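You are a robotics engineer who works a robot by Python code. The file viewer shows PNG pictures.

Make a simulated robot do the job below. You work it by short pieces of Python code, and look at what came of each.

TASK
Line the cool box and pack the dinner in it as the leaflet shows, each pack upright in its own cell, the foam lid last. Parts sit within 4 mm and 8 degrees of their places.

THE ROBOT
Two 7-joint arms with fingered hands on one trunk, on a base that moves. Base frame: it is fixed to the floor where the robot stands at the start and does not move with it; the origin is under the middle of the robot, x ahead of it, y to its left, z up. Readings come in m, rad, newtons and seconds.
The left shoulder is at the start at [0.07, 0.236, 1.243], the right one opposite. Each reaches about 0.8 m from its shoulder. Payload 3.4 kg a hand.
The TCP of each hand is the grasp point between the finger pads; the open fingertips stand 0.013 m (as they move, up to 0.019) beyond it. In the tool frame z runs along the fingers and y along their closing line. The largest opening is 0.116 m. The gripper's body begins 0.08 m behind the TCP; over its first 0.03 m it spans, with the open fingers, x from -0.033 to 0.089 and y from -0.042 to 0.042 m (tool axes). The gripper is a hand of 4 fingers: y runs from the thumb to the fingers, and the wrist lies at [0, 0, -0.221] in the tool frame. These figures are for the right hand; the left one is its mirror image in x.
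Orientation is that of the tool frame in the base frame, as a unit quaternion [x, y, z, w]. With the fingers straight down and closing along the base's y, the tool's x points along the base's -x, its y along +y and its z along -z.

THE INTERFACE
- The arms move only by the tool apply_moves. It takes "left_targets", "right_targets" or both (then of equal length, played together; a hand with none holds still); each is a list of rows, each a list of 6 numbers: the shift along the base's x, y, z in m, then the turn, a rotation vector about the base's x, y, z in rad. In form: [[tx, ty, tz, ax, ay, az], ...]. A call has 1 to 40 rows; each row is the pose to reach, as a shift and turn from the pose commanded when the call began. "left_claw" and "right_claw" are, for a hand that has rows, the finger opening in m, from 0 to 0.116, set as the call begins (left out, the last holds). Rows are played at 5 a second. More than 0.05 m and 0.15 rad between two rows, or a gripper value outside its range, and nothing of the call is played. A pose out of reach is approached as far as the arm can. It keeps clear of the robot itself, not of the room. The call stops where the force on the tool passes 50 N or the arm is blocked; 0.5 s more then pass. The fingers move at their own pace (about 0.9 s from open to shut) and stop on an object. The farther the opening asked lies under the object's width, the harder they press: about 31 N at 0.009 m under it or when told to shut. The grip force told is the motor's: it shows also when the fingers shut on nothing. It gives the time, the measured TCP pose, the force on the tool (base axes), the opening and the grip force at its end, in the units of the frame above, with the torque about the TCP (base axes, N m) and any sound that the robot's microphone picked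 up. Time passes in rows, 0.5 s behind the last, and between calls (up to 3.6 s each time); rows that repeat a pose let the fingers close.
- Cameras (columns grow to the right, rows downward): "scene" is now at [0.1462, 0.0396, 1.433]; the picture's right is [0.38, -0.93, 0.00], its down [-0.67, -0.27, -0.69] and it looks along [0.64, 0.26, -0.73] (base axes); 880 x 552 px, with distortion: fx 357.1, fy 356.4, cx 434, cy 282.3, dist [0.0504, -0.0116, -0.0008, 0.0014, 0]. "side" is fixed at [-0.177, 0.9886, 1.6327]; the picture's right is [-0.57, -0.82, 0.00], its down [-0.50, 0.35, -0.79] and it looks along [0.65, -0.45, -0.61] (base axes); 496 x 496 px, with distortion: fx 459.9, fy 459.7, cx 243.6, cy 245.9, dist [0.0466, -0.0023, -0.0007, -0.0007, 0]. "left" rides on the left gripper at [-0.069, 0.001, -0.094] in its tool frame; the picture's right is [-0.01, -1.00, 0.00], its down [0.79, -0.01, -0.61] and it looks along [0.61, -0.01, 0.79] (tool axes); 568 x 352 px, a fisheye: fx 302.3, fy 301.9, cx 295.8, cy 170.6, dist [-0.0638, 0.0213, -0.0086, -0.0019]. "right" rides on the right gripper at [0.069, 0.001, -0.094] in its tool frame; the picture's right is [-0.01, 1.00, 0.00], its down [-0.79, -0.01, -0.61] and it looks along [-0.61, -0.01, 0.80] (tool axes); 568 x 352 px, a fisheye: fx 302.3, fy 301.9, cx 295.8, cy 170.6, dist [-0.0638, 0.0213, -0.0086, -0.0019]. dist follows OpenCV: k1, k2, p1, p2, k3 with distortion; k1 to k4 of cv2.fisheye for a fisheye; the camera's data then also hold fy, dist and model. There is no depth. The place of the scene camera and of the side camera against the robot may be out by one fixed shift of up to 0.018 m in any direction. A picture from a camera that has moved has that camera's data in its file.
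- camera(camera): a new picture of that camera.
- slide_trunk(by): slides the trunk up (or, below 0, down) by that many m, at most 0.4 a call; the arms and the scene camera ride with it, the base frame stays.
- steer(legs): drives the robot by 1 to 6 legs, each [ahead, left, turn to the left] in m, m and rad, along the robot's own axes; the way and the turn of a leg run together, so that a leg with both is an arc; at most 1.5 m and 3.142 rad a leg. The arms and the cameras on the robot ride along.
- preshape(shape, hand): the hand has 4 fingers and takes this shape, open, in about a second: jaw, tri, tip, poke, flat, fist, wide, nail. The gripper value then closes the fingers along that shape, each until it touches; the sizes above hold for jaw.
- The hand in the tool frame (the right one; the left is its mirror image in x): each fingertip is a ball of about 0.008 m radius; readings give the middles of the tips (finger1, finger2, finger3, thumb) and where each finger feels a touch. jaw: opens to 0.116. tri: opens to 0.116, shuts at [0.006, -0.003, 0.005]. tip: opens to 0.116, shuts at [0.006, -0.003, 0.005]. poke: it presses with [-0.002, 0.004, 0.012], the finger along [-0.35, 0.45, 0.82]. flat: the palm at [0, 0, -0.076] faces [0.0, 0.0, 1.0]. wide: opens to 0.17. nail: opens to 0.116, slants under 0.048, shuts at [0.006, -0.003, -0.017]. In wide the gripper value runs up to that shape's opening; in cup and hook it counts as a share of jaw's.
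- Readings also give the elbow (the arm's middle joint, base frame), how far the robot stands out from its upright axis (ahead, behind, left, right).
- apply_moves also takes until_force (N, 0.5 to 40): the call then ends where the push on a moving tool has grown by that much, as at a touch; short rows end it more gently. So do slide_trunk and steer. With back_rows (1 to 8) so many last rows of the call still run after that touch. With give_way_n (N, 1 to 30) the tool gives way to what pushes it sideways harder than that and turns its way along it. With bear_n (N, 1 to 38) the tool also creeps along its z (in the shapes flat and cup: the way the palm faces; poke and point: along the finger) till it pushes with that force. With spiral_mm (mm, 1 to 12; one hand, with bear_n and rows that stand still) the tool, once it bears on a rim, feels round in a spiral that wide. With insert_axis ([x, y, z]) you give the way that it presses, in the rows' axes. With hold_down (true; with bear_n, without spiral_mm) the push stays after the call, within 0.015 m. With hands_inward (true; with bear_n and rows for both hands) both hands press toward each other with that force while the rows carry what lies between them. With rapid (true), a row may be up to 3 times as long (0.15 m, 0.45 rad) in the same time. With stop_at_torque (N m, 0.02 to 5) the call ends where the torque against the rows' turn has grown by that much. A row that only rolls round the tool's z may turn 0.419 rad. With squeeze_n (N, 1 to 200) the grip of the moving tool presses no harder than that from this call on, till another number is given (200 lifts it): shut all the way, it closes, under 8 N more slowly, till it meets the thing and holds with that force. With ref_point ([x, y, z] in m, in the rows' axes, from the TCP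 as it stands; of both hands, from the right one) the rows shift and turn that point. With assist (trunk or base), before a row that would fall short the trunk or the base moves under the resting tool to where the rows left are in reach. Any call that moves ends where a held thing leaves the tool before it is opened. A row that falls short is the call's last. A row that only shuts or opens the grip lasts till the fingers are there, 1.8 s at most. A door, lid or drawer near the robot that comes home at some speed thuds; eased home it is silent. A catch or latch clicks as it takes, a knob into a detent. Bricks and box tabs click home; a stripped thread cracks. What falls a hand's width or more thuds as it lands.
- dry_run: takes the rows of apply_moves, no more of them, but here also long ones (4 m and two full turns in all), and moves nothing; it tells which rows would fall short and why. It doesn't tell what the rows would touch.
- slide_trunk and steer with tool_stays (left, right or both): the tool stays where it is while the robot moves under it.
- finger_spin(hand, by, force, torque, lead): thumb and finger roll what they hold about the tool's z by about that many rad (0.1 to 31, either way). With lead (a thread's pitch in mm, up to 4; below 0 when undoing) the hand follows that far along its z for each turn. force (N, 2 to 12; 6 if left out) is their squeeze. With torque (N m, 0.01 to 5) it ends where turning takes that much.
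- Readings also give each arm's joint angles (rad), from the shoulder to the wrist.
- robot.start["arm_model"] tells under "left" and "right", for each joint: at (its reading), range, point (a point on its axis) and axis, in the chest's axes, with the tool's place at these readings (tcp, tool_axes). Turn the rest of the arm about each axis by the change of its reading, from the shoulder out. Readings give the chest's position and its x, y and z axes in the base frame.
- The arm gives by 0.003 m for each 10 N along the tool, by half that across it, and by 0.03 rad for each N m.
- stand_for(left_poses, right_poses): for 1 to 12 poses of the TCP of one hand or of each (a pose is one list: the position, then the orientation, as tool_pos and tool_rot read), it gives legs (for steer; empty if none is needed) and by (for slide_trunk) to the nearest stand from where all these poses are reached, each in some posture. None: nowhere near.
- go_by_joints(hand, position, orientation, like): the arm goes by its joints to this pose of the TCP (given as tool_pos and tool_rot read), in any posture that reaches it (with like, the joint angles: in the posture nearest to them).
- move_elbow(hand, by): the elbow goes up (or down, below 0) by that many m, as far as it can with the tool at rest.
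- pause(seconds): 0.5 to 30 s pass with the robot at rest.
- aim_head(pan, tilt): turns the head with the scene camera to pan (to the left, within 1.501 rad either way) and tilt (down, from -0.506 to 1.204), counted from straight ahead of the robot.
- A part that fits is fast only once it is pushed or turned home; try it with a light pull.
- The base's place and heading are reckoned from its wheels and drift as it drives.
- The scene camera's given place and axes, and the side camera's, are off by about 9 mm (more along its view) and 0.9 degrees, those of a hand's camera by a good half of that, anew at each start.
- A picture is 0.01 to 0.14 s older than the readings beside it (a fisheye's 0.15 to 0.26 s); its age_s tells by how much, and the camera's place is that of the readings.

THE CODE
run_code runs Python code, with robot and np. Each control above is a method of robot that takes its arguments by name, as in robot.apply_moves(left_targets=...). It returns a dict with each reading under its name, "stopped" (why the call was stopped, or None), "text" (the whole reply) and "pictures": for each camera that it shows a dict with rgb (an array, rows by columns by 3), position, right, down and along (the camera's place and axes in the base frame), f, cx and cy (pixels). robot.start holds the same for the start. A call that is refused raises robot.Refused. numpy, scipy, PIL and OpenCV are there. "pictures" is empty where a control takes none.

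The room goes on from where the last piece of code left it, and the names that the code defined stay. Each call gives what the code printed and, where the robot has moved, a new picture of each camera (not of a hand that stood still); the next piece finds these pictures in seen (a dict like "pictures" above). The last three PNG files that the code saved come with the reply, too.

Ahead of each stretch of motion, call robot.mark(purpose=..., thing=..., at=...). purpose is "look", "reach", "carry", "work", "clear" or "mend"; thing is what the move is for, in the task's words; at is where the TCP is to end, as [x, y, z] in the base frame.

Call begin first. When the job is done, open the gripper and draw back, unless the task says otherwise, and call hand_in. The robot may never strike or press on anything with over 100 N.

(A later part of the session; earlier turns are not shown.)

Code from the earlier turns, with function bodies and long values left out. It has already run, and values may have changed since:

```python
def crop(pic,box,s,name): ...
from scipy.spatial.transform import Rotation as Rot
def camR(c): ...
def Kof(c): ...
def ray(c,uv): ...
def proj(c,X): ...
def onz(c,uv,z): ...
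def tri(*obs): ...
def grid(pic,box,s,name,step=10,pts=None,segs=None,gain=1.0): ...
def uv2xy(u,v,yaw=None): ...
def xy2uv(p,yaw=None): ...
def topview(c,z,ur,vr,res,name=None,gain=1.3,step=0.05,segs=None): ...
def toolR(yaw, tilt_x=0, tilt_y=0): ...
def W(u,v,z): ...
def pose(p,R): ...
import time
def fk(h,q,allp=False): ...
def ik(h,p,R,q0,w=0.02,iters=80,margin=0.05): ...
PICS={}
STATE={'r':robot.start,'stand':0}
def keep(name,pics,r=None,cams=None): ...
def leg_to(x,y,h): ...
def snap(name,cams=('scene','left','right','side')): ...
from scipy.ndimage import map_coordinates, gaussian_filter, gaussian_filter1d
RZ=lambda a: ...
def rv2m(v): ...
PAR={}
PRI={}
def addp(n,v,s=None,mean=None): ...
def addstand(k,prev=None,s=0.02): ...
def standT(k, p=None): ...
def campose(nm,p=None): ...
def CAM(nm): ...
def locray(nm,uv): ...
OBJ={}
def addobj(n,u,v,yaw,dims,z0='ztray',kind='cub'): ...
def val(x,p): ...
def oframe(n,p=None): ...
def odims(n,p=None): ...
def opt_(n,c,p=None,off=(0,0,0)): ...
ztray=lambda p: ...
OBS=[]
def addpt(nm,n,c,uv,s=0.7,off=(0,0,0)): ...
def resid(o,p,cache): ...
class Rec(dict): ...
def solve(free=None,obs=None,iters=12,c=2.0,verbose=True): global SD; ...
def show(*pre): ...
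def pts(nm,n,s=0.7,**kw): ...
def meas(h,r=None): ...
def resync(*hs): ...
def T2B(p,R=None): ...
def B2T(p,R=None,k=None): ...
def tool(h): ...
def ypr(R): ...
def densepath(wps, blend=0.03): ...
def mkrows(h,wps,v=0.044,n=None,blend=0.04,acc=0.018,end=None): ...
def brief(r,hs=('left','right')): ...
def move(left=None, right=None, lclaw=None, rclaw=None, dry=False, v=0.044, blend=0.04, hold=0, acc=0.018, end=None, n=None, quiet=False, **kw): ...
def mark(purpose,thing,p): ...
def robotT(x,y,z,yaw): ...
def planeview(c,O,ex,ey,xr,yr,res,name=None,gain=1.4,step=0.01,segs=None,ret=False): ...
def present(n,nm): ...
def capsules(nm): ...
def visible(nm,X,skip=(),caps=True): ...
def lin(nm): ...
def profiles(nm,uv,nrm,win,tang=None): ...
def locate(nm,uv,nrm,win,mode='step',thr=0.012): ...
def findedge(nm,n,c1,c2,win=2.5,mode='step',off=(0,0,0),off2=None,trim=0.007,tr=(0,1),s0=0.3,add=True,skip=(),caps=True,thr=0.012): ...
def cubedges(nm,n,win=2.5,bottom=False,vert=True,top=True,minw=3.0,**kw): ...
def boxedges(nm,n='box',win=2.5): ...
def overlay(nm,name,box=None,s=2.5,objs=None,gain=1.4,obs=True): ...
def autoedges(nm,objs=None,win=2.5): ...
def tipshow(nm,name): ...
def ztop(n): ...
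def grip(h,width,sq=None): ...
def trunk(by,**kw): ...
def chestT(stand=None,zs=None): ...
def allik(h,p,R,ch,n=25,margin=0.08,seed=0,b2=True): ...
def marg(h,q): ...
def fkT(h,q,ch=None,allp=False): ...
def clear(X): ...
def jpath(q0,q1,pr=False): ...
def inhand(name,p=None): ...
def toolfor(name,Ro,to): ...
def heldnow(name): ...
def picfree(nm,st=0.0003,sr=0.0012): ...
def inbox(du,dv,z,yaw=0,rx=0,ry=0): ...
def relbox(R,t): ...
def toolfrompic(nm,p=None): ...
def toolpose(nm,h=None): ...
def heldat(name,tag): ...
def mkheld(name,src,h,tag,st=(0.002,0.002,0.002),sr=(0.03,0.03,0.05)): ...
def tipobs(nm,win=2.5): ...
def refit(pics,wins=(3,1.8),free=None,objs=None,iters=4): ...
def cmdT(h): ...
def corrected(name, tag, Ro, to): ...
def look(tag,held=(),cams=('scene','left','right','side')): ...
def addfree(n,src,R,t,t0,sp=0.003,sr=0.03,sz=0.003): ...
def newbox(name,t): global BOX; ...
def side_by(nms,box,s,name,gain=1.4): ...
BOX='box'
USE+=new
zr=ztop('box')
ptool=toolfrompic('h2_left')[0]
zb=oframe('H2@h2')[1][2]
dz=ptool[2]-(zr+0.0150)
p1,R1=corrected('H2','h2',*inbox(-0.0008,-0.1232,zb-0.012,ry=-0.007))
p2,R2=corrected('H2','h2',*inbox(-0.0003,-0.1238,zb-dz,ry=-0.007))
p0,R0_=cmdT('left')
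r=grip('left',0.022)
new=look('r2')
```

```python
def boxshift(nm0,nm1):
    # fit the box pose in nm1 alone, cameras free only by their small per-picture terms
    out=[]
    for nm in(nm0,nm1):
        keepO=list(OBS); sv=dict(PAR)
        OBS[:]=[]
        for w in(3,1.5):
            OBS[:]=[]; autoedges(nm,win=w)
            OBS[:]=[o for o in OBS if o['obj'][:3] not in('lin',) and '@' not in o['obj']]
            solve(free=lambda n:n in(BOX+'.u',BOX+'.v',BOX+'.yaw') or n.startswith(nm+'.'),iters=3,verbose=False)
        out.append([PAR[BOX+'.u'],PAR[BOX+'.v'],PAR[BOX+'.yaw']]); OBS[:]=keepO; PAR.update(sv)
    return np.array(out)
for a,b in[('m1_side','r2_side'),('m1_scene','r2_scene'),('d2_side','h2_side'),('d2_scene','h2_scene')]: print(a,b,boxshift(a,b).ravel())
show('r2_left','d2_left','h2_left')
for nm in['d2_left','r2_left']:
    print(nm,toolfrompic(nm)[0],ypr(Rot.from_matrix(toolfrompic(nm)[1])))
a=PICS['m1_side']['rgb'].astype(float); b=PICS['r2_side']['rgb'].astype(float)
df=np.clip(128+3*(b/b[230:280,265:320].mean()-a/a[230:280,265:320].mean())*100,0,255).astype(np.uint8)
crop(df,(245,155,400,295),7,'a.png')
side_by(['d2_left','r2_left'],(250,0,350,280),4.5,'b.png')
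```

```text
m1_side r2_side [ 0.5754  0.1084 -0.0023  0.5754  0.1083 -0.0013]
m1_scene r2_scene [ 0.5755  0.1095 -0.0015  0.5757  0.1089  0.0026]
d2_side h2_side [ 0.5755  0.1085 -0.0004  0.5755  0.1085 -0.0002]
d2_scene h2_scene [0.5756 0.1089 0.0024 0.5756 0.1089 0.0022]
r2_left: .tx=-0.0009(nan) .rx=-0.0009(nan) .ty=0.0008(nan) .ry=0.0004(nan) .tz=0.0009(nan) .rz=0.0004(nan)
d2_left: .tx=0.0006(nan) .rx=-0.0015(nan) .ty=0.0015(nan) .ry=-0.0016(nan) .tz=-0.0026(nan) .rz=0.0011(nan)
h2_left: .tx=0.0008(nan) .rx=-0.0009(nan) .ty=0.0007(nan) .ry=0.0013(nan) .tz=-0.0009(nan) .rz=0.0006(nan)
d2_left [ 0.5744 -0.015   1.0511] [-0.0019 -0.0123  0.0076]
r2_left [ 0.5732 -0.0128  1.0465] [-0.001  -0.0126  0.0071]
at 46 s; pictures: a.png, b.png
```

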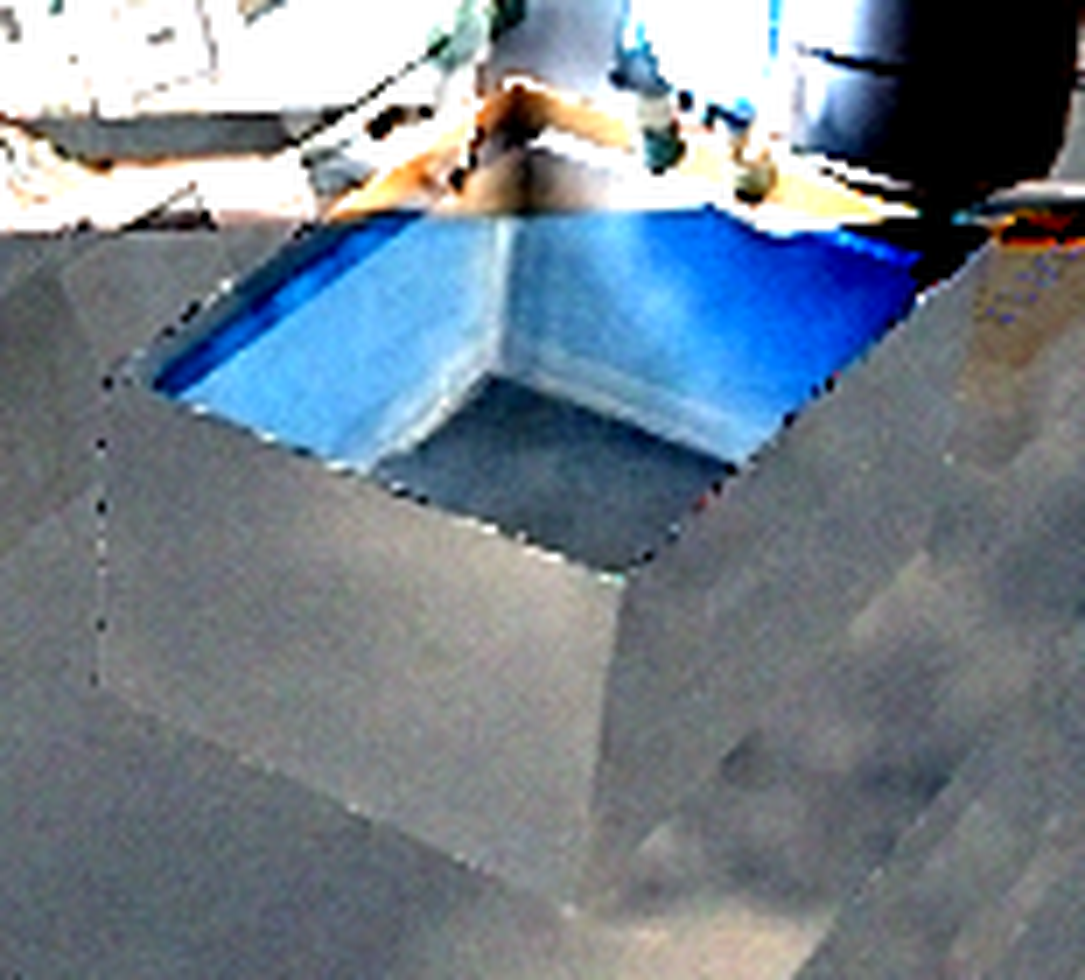

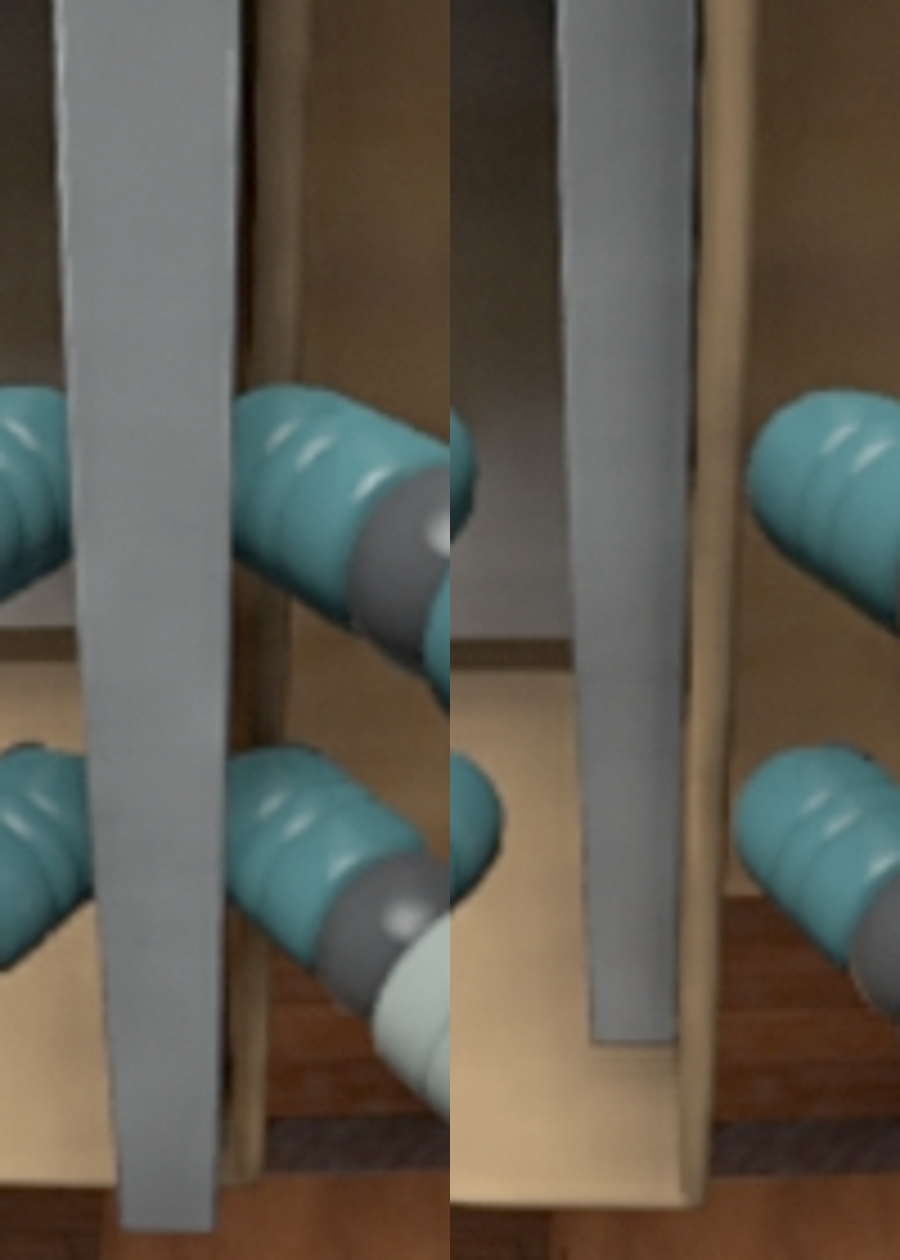

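```python
_locate=locate
def locate(nm,uv,nrm,win,mode='step',thr=0.012):
    if not isinstance(mode,tuple): return _locate(nm,uv,nrm,win,mode,thr)
    wp=mode[1](uv,nrm); s,pr=profiles(nm,uv,nrm,win+np.ceil(wp.max()/2))
    g=gaussian_filter1d(pr.mean(2),2.5,axis=1,order=1)*4; off=np.full(len(uv),np.nan); stg=np.zeros(len(uv))
    ss=np.arange(-win,win+0.01,0.1)
    for i in range(len(uv)):
        a=np.sqrt(np.maximum(np.interp(ss-wp[i]/2,s,g[i]),0)*np.maximum(-np.interp(ss+wp[i]/2,s,g[i]),0)); j=np.argmax(a)
        if 0<j<len(ss)-1 and a[j]>0.004: off[i]=ss[j]; stg[i]=a[j]
    return off,stg
def barw(nm,z,vec):
    c=CAM(nm)
    def f(uv,nrm):
        X=onz(c,uv,z); return np.maximum(np.abs(((proj(c,X+vec/2)-proj(c,X-vec/2))*nrm).sum(1)),2.0)
    return f
def boxedges(nm,n='box',win=2.5):
    R,t=oframe(n); d=odims(n); c=CAM(nm); cl=(c['position']-t)@R; w=PAR['wall']
    for ax in(0,1):
        for s in(-1,1):
            c1,c2=((s,-1,1),(s,1,1)) if ax==0 else ((-1,s,1),(1,s,1)); e=np.zeros(3); e[ax]=-s
            a,b=opt_(n,c1)-c['position'],opt_(n,c2)-c['position']; nn=np.cross(a,b); nn/=np.linalg.norm(nn)
            wp=abs((R@e)@nn)*w/np.linalg.norm((a+b)/2)*c['f']
            if wp<3.0: findedge(nm,n,c1,c2,win,'ridge',off=tuple(e*w/2),s0=0.35)
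            else: findedge(nm,n,c1,c2,win*(1.5 if wp>6 else 1),('bar',barw(nm,t[2]+d[2],R@e*w)),off=tuple(e*w/2),s0=0.35)
    for a in(-1,1):
        for b in(-1,1):
            if a*cl[0]>d[0]/2+0.02 or b*cl[1]>d[1]/2+0.02: findedge(nm,n,(a,b,0),(a,b,1),win,s0=0.4)
PAR['wall']=0.004; PAR['box.W']+=0.001; PAR['box.L']+=0.001
for nm in['r2_left','d2_left']:
    for a in 'xyz': PAR[f'{nm}.t{a}']=0; PAR[f'{nm}.r{a}']=0
PAR['linR.v']-=0.0015; PAR['linR.z']-=0.003
USE+=['d2_left','d2_scene','r2_left','r2_scene']
OBS[:]=[o for o in OBS if o['pic'] in USE or o['obj']=='tip']
t0=time.time()
for nm in USE: autoedges(nm,['box'],3)
for nm in['r2_left','d2_left']: autoedges(nm,None,3)
solve(iters=3,verbose=False)
for nm in USE: autoedges(nm,['box'],1.8)
for nm in['r2_left','d2_left']: autoedges(nm,None,2)
solve(iters=4); print(time.time()-t0)
show('scene.','left.','right.','st1.','zt','dtray','box.','fl.','long','short','H1.','H2.','linB','linR')
print(relbox(*oframe('linR')),relbox(np.eye(3),opt_('linR',(0,0,1)))[0],relbox(np.eye(3),opt_('linB',(0,0,1)))[0],ztop('box'))
overlay('r2_left','c.png'); overlay('r1_left','b.png')
```

```text
a1_left 189 rms 0.85 med 0.19 | a1_right 63 rms 0.62 med 0.36 | a1_scene 180 rms 0.23 med 0.08 | a2_left 88 rms 0.31 med 0.10 | a2_scene 173 rms 0.28 med 0.07 | a2_side 153 rms 0.15 med 0.10 | d1_left 35 rms 0.61 med 0.45 | d1_scene 130 rms 0.19 med 0.09 | d2_left 30 rms 0.25 med 0.16 | d2_scene 104 rms 0.34 med 0.12 | g1_left 81 rms 0.28 med 0.14 | h1_left 35 rms 0.42 med 0.32 | h1_right 56 rms 0.28 med 0.12 | h1_scene 151 rms 0.16 med 0.08 | h1_side 191 rms 0.15 med 0.09 | h2_left 45 rms 0.38 med 0.19 | h2_right 63 rms 0.35 med 0.18 | h2_scene 126 rms 0.32 med 0.13 | h2_side 175 rms 0.24 med 0.11 | l1_left 99 rms 0.39 med 0.18 | l1_scene 194 rms 0.19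 med 0.08 | l1_side 203 rms 0.16 med 0.11 | m1_left 99 rms 0.38 med 0.17 | m1_right 55 rms 0.27 med 0.16 | m1_scene 204 rms 0.20 med 0.09 | m1_side 184 rms 0.15 med 0.09 | r1_left 30 rms 0.55 med 0.35 | r1_right 47 rms 0.27 med 0.14 | r1_scene 112 rms 0.31 med 0.08 | r1_side 186 rms 0.20 med 0.11 | r2_left 24 rms 0.29 med 0.24 | r2_scene 94 rms 0.36 med 0.11 | s0_left 64 rms 0.83 med 0.53 | s0_right 129 rms 0.53 med 0.23 | s0_scene 204 rms 0.34 med 0.15 | s0_side 290 rms 0.42 med 0.13 | s1_left 232 rms 0.65 med 0.20 | s1_right 131 rms 0.45 med 0.20 | s1_scene 288 rms 0.33 med 0.11 | 
51.16639423370361
scene.: tx=0.0031(2.7) rx=-0.0033(0.9) ty=-0.0009(4.1) ry=0.0043(0.9) tz=-0.0002(4.3) rz=-0.0002(0.8)
left.: tx=0.0040(0.2) rx=-0.0037(0.8) ty=0.0034(0.3) ry=-0.0008(0.8) tz=0.0004(0.4) rz=0.0005(0.8)
right.: tx=0.0016(0.3) rx=-0.0016(1.0) ty=0.0009(0.3) ry=0.0090(1.1) tz=-0.0033(0.4) rz=0.0125(1.0)
st1.: x=-0.0022(1.0) y=0.0053(1.1) h=-0.0038(1.5)
zt: =0.8991(1.3)
dtray: =0.0079(1.2)
box.: W=0.1995(0.2) L=0.2702(0.2) H=0.1343(1.2) u=0.5748(0.9) v=0.1087(0.9) yaw=0.0010(1.6)
fl.: W=0.1601(0.6) L=0.2298(0.4) H=0.0143(1.2)
long: .L=0.2601(0.3) 1.u=0.4497(1.2) 1.v=0.5896(0.9) 1.yaw=0.0028(1.8) 2.u=0.8625(1.2) 2.v=0.5779(1.2) 2.yaw=0.1100(2.5) .t=0.0121(0.1) .H=0.1173(0.5)
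short: .L=0.1636(0.2) 1.u=0.7488(1.3) 1.v=0.6153(1.0) 1.yaw=0.0232(1.8) 2.u=0.7497(1.2) 2.v=0.5702(1.0) 2.yaw=0.0240(1.8) .t=0.0119(0.0) .H=0.1197(0.5)
H1.: dx=-0.0019(0.2) ax=0.0004(2.3) dy=0.0002(0.4) ay=-0.0071(4.3) dz=-0.0007(0.7) az=-0.0347(1.1)
H2.: dx=0.0015(0.6) ax=-0.0088(3.8) dy=0.0024(0.2) ay=-0.0135(5.9) dz=0.0002(0.7) az=0.0013(1.4)
linB: .u=0.6652(1.0) .v=0.1091(1.0) .z=0.9043(0.7) .yaw=0.0022(2.2) .rx=-0.0008(1.8) .ry=-0.0096(4.9)
linR: .u=0.5755(3.0) .v=-0.0136(2.3) .z=0.9044(1.1) .yaw=-0.0006(3.0) .rx=0.0035(19.6) .ry=-0.0002(2.0)
(array([ 0.0007, -0.1222,  0.9044]), array([ 0.0035, -0.0002, -0.0015])) [ 0.0007 -0.1227  1.0242] [0.0893 0.0004 1.0216] 1.0333649397124471
at 46 s; pictures: c.png, b.png
```

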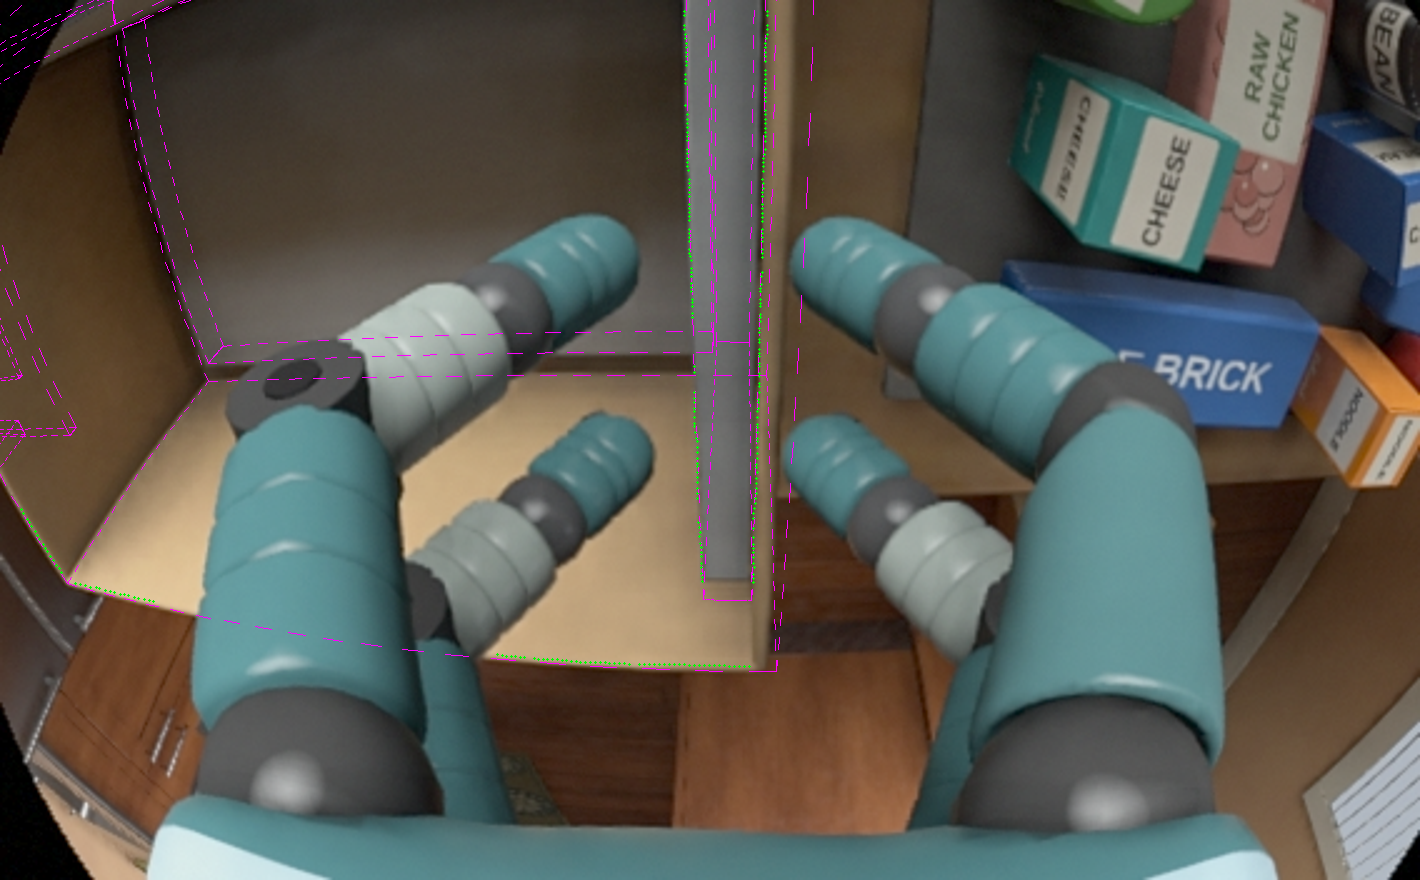

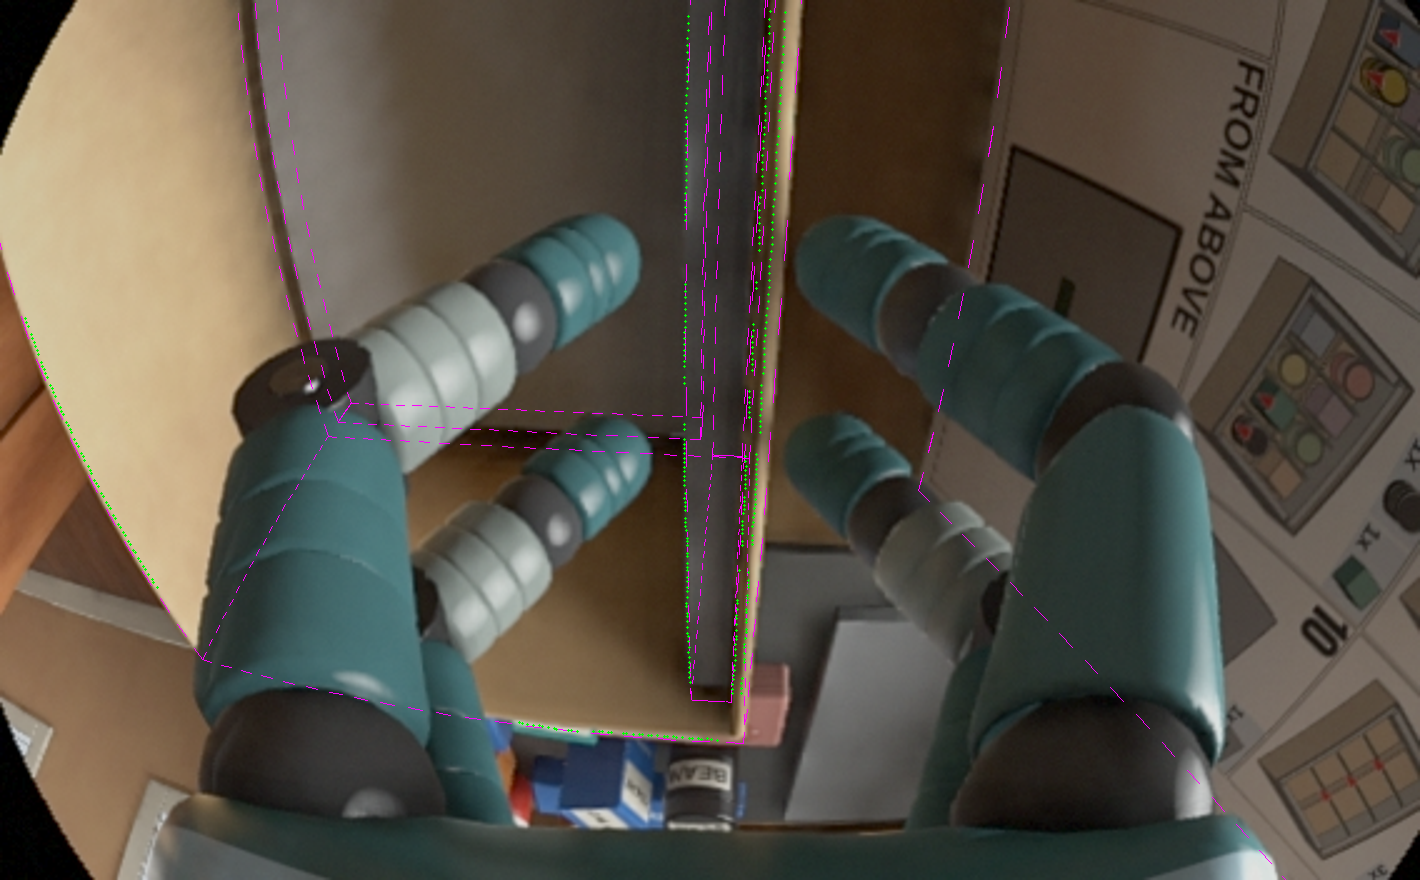

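```python
PAR['linR.v']=PAR['box.v']-0.1243; PAR['linR.rx']=0; PAR['linR.z']=0.903
OBS[:]=[o for o in OBS if o['pic'] not in('r2_left',)]; USE.remove('r2_left')
g=opt_('short1',(0,0,1),off=(0,0,-0.0025)); Rg=toolR(PAR['short1.yaw']); print(g)
p0,R0_=cmdT('left')
LW=[(p0+[0,0.003,0.045],R0_),(np.array([0.70,0.45,1.11]),Rg),(g+[0,0,0.07],Rg),(g,Rg)]
d=move(left=LW,dry=True,blend=[0.04,0.15,0.05],end=0.007)
if 'every row' in d['text']:
    mark('reach','short foam liner',g)
    r=move(left=LW,blend=[0.04,0.15,0.05],end=0.007,lclaw=0.028)
    new=look('a3',cams=('left','scene','side'))
    refit(new,(5,2),free=lambda n:n.startswith('a3_'))
    print(toolfrompic('a3_left')[0]-g)
    overlay('a3_left','a.png',obs=False)
```

```text
[0.7488 0.6153 1.0242]
21 rows: every row is in reach
left fingertips at the last pose, as now bent (base frame): [[0.549, 0.828, 1.02], [0.513, 0.816, 1.02], [0.525, 0.78, 1.02], [0.56, 0.791, 1.02]]
t=51.2 stopped=None
 left uvz=[0.7481 0.6153 1.0258] ypr=[ 0.0255 -0.002   0.0003] F=[0.3, 0.4, 0.0] M=[0.02, -0.04, -0.02] open=0.0295 grip=0.1 q=[ 1.06  1.77 -1.62  1.38 -1.34  1.05 -1.22] 
 chest z 1.3815 | left joints allow a turn about the tool's z of: [1.745, -4.189]
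a3_left 84 rms 0.22 | a3_scene 160 rms 0.33 | a3_side 129 rms 0.17 | 
[ 0.      0.0005 -0.0001]
at 51 s; pictures: scene, left, side, a.png
```

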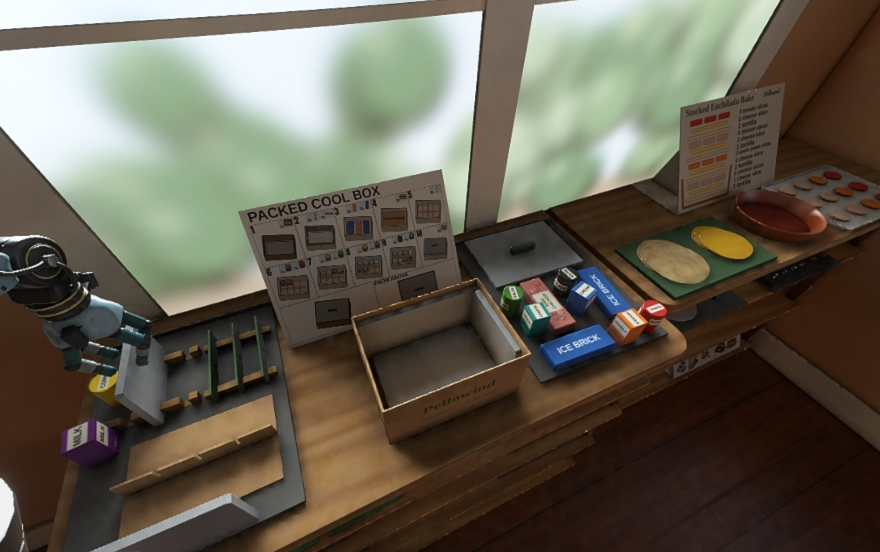

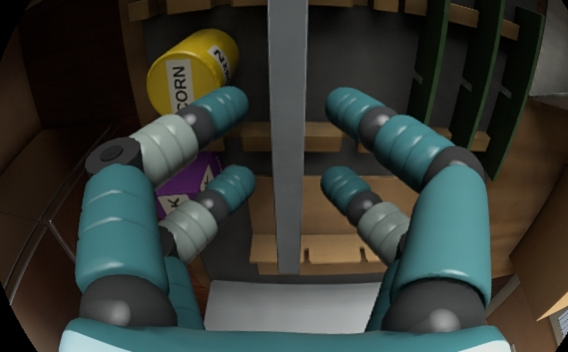

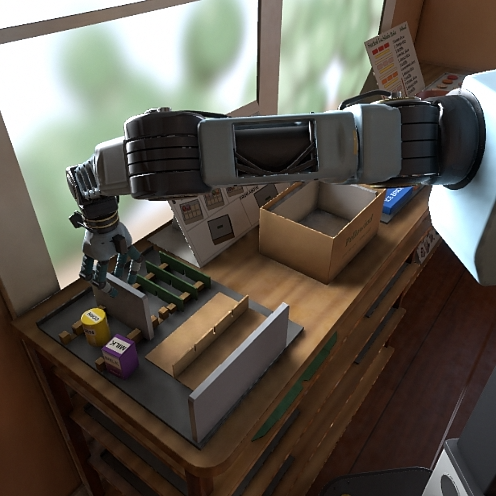

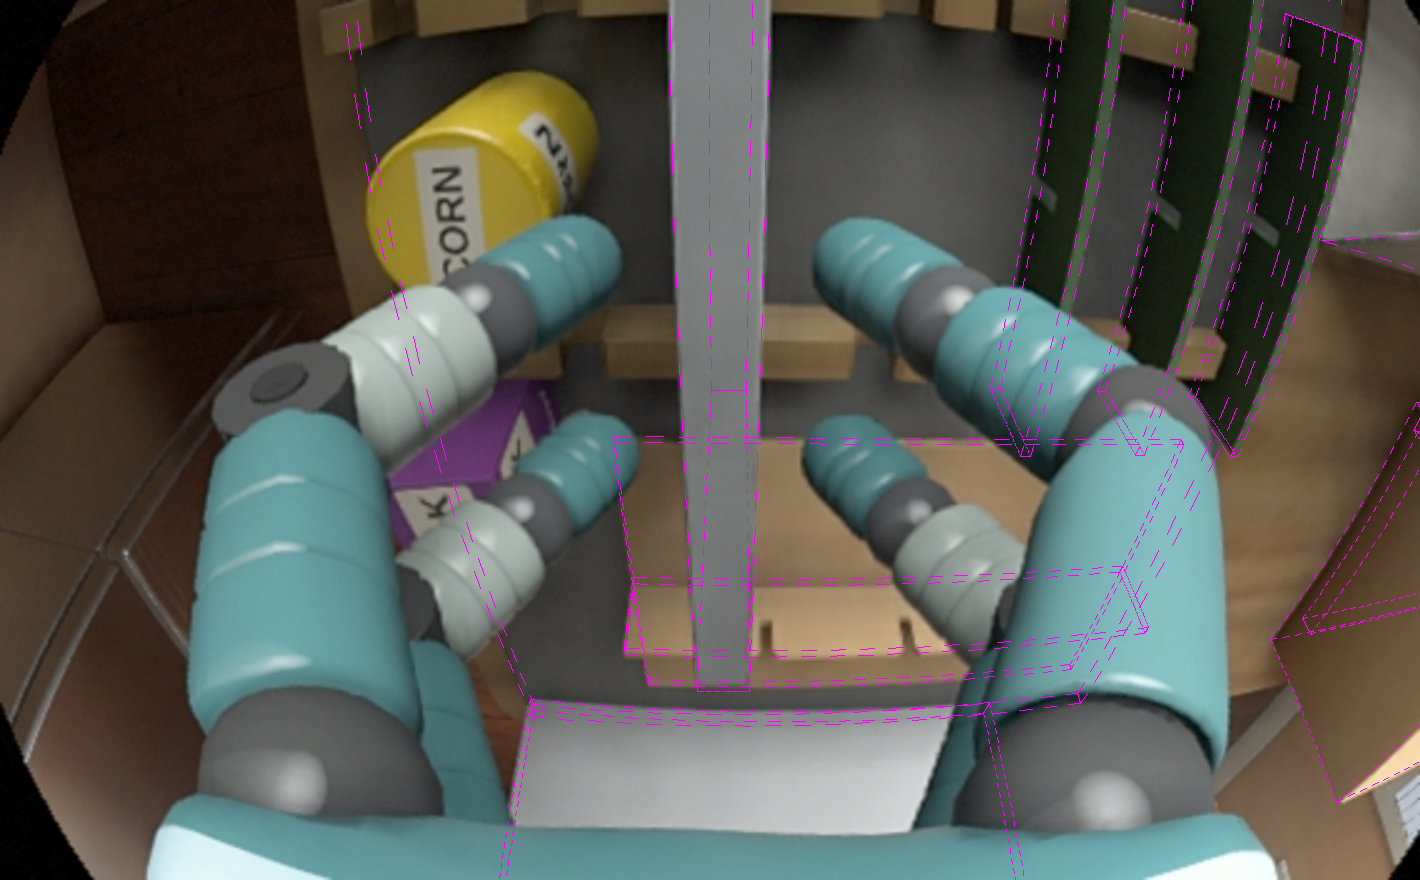

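```python
USE+=new
mkheld('H3','short1','left','a3',sr=(0.02,0.008,0.05)); OBJ['short1']['t1']=STATE['r']['clock']+0.1
r=grip('left',0.0,16)
tp=np.array(r['left_fingertips']); PAR['H3.dy']=tp[:,1].mean()+0.0007
p0,R0_=cmdT('left'); zr=ztop('box')
pt,Rt=toolfor('H3',*inbox(-0.001,0.1228,zr+0.009)); print(pt,ypr(Rt))
LW=[(p0+[0,0,0.06],R0_),(np.array([0.67,0.47,pt[2]+0.01]),Rt),(pt+[0.02,0.07,0.015],Rt),(pt,Rt)]
d=move(left=LW,dry=True,blend=[0.03,0.1,0.06],end=0.008)
if 'every row' in d['text']:
    mark('carry','short foam liner',pt-[0,0,0.11])
    r=move(left=LW,blend=[0.03,0.1,0.06],end=0.008,acc=0.012)
    new=look('h3',['H3']); USE+=new
    refit(new,(4,2,1.8),free=lambda n:n.startswith('h3_') or n.startswith('H3'))
    show('H3.'); print(relbox(*oframe('H3@h3')))
    overlay('h3_scene','a.png',(290,210,480,450),5,objs=['H3@h3','box']); overlay('h3_side','b.png',(230,130,380,290),7,objs=['H3@h3','box']); overlay('h3_left','c.png')
```

```text
t=52.9 stopped=None
 left uvz=[0.7482 0.6148 1.0257] ypr=[ 0.0255 -0.002   0.0003] F=[0.0, 0.3, 0.4] M=[0.03, -0.01, 0.02] open=0.0114 grip=16.2 q=[ 1.06  1.77 -1.62  1.38 -1.34  1.05 -1.22] 
 chest z 1.3815 | left_mean force: [0.25, -0.07, 0.0] ; left_touch: [[-0.0192, 0.0069, 0.0045], [0.0184, 0.007, 0.0038], [0.0191, -0.0049, 0.0039], [-0.0176, -0.0055, 0.0032]] ; right_mean force: [0.15, 0.19, 0.11] ; left joints allow a turn about the tool's z of: [1.745, -4.189]
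 tips [[-0.0188, 0.0115, 0.0041], [0.0186, 0.0121, 0.0045], [0.019, -0.0104, 0.0037], [-0.0182, -0.0108, 0.0025]]
[0.5737 0.2307 1.1595] [ 0.0033 -0.0025 -0.0001]
15 rows: every row is in reach
left fingertips at the last pose, as now bent (base frame): [[0.498, 0.402, 1.155], [0.462, 0.39, 1.156], [0.468, 0.369, 1.156], [0.504, 0.38, 1.156]]
t=57.2 stopped=None
 left uvz=[0.5744 0.2304 1.1588] ypr=[ 0.0074 -0.002   0.0003] F=[-0.5, 0.4, 0.4] M=[0.04, 0.0, 0.02] open=0.0112 grip=15.8 q=[ 1.25  1.13 -1.22  2.05 -1.66  1.69  0.11] 
 chest z 1.3839 | left_touch: [[-0.0189, 0.006, 0.0038], [0.0192, 0.0066, 0.0039], [0.0195, -0.0052, 0.0035], [-0.0174, -0.0053, 0.0032]] ; left joints allow a turn about the tool's z of: [2.967, -2.793]
h3_scene 167 rms 0.39 | h3_left 95 rms 0.54 | h3_right 54 rms 0.48 | h3_side 116 rms 0.17 | 
H3.: dx=0.0007(0.8) ax=-0.0009(3.8) dy=0.0010(0.1) ay=-0.0086(6.7) dz=0.0004(0.6) az=-0.0101(1.6)
(array([0.0016, 0.1208, 1.0443]), array([-0.0019, -0.0082, -0.0058]))
at 57 s; pictures: scene, left, side, a.png, b.png, c.png
```

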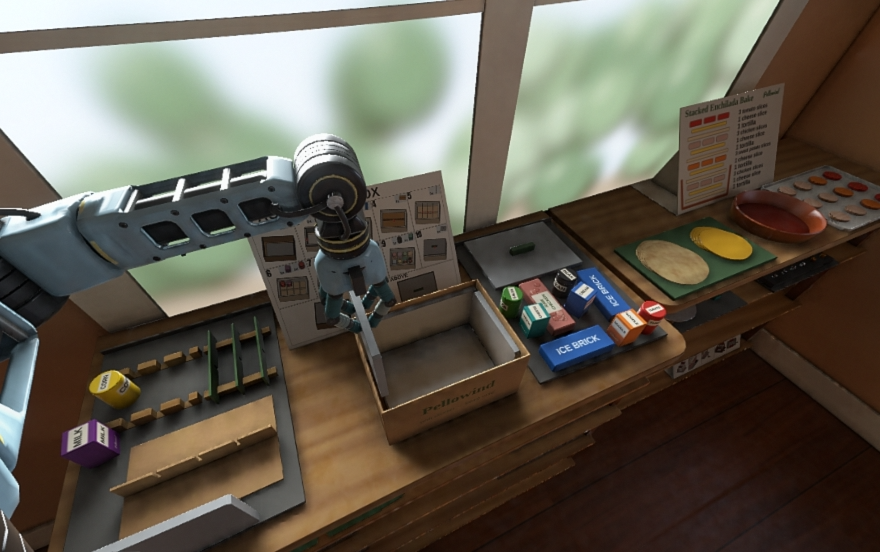

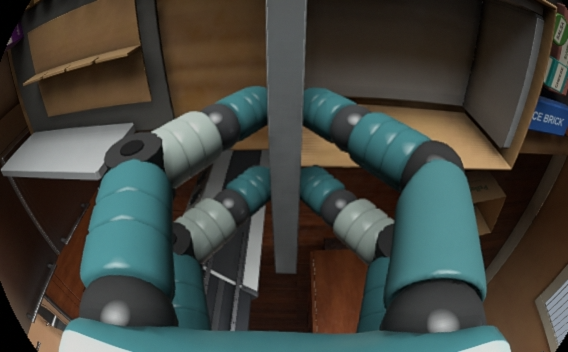

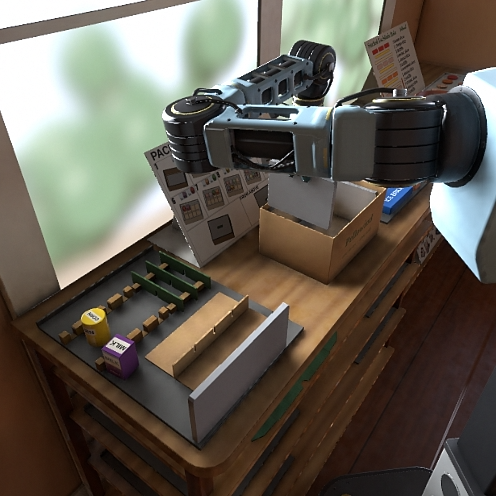

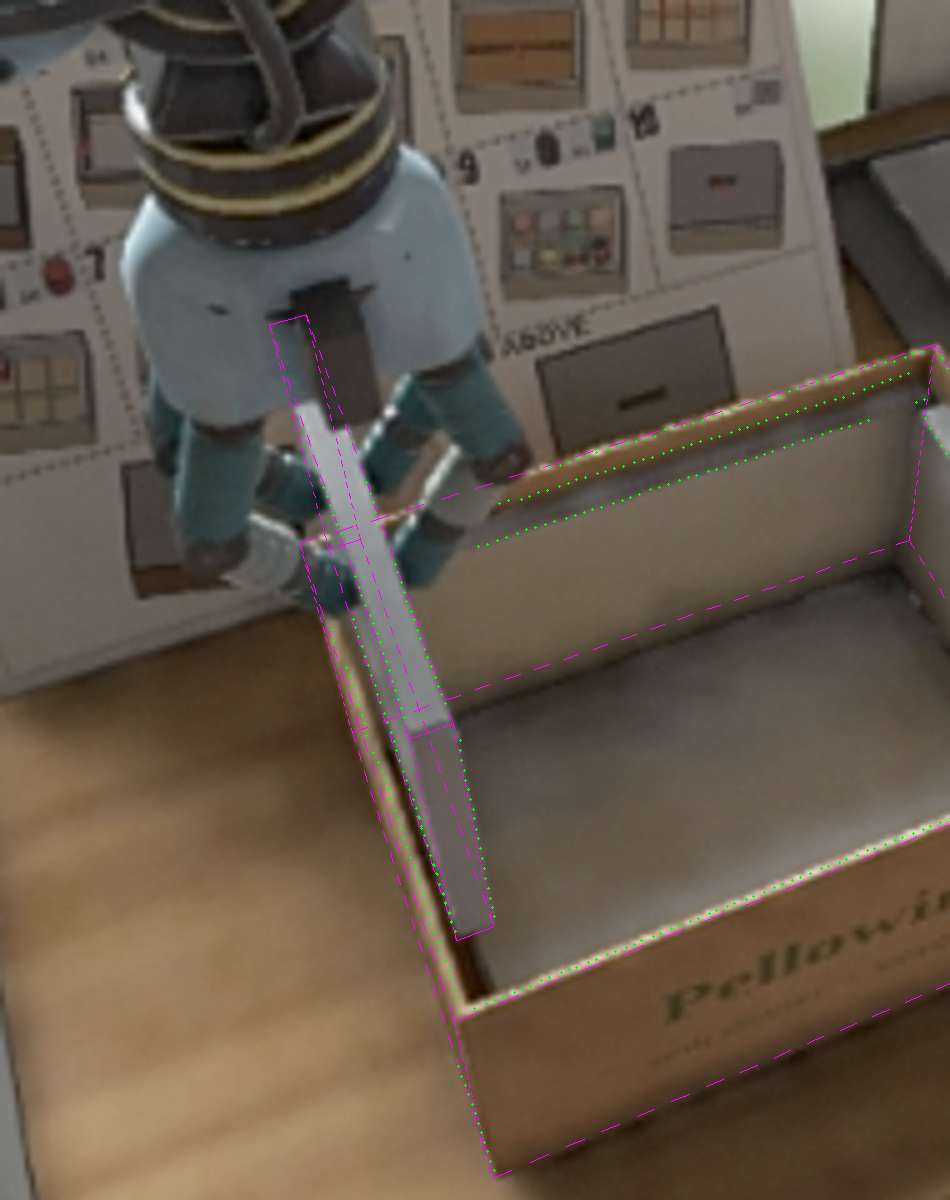

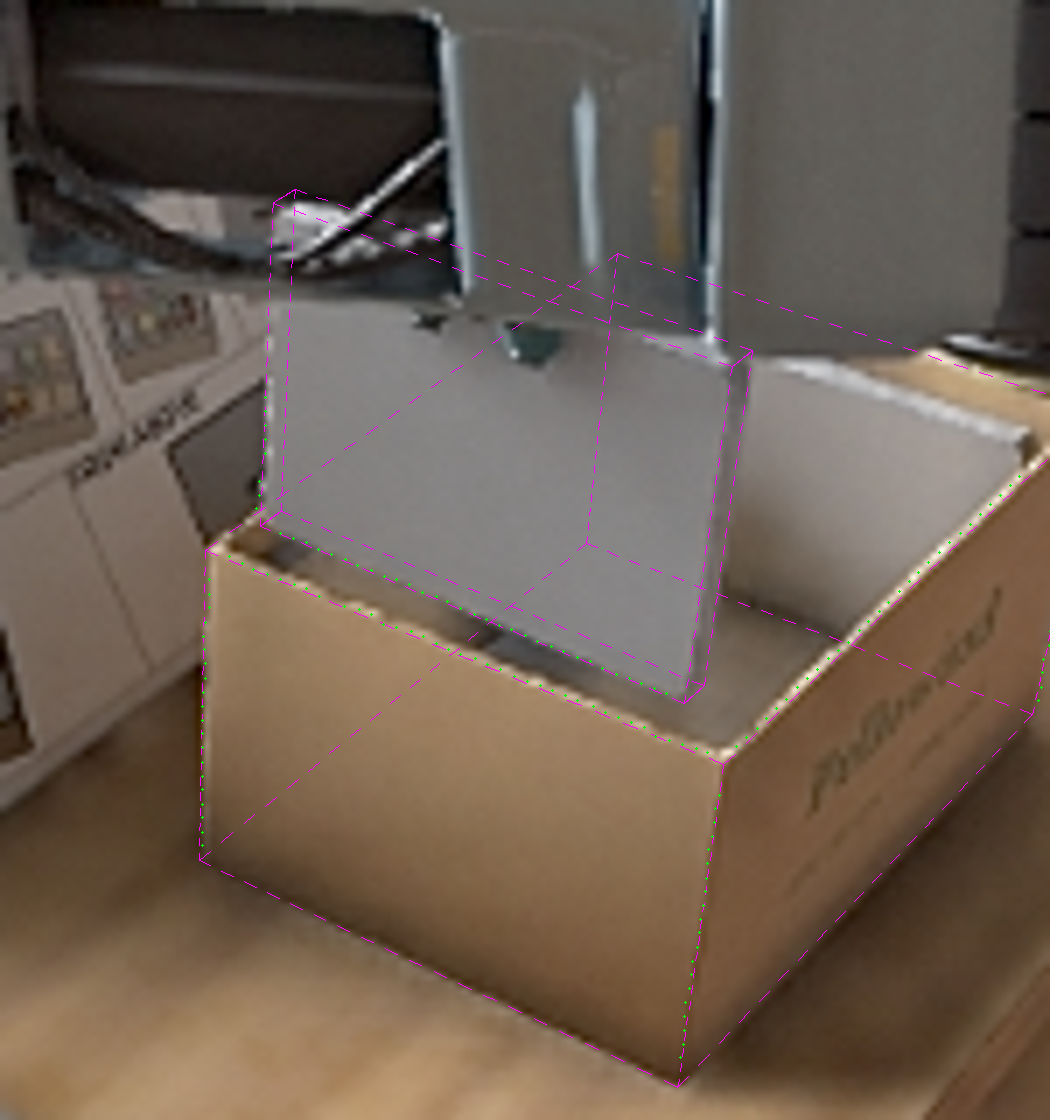

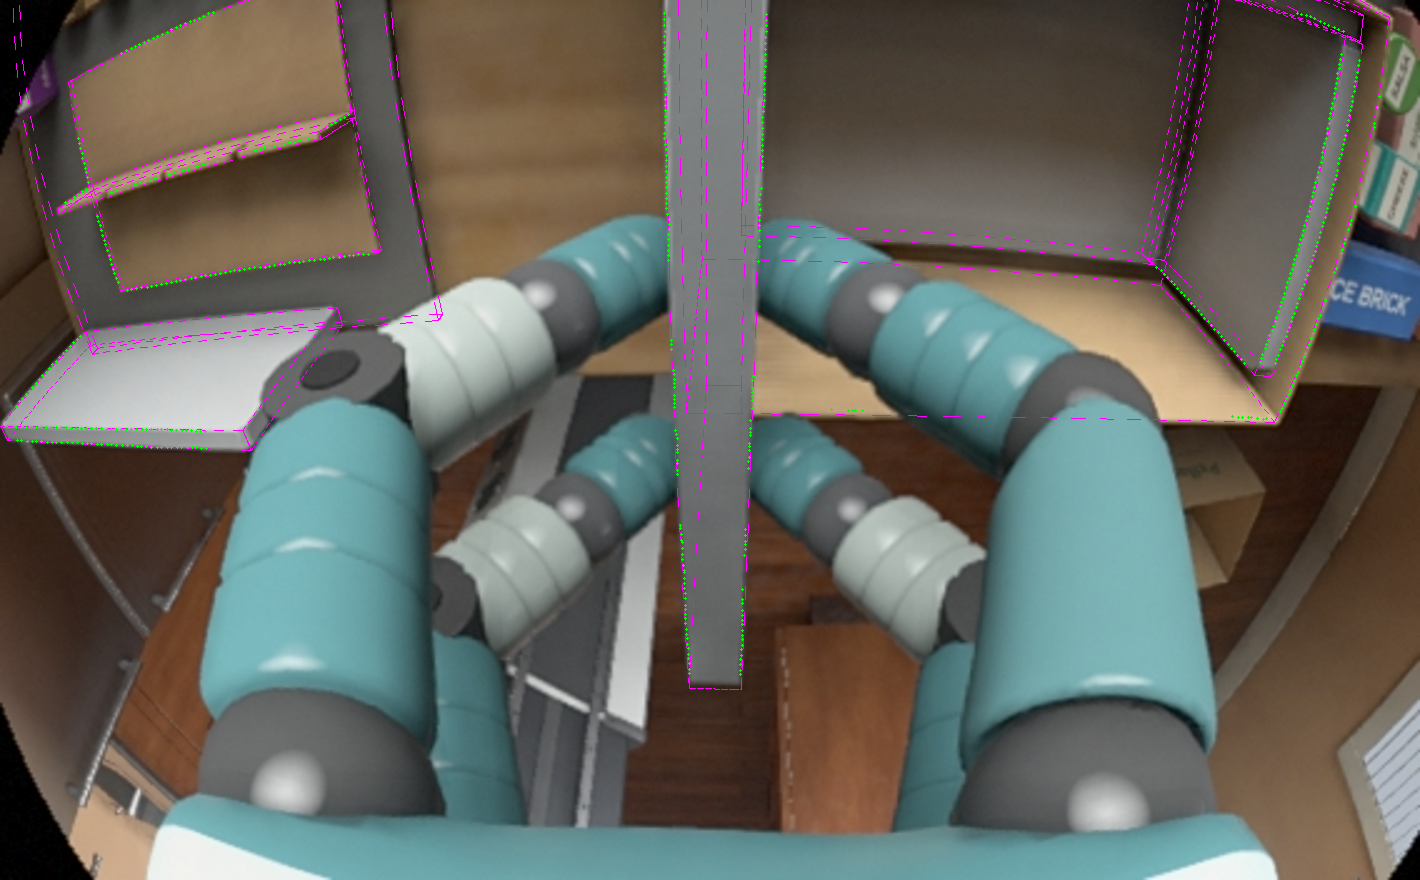

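```python
zr=ztop('box'); ptool=toolfrompic('h3_left')[0]; zb=oframe('H3@h3')[1][2]; dz=ptool[2]-(zr+0.0165); print(zr,ptool,dz)
p1,R1=corrected('H3','h3',*inbox(-0.0005,0.1225,zb-0.012,ry=-0.003)); p2,R2=corrected('H3','h3',*inbox(0.0,0.1232,zb-dz,ry=-0.003))
mark('carry','short foam liner',p2)
r=move(left=[(p1,R1),(p2,R2)],v=0.02,acc=0.008,end=0.006,until_force=3)
new=look('d3',['H3'])
refit(new,(3.5,1.8),free=lambda n:n.startswith('d3_'))
print(relbox(*oframe('H3@d3')))
overlay('d3_scene','a.png',(300,240,480,450),5,objs=['H3@d3','box','linB'],obs=False); overlay('d3_left','c.png')
```

```text
1.0333649397124471 [0.5746 0.2292 1.1611] 0.1112219527420979
t=62.1 stopped=None
 left uvz=[0.5734 0.2331 1.0474] ypr=[ 0.0094 -0.0056  0.0028] F=[-0.3, 0.2, 0.5] M=[0.02, 0.02, -0.01] open=0.0112 grip=15.9 q=[ 1.05  1.1  -1.33  1.98 -1.87  1.45  0.08] 
 chest z 1.3839 | left_touch: [[-0.0181, 0.0055, 0.0044], [0.0189, 0.0067, 0.0036], [0.0179, -0.0054, 0.0042], [-0.0177, -0.0062, 0.0033]] ; left joints allow a turn about the tool's z of: [2.967, -2.967]
d3_scene 145 rms 0.38 | d3_left 75 rms 0.52 | d3_right 55 rms 0.50 | d3_side 120 rms 0.22 | 
(array([0.0001, 0.1246, 0.9324]), array([ 0.0042, -0.0067, -0.0048]))
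at 62 s; pictures: scene, left, side, a.png, c.png
```

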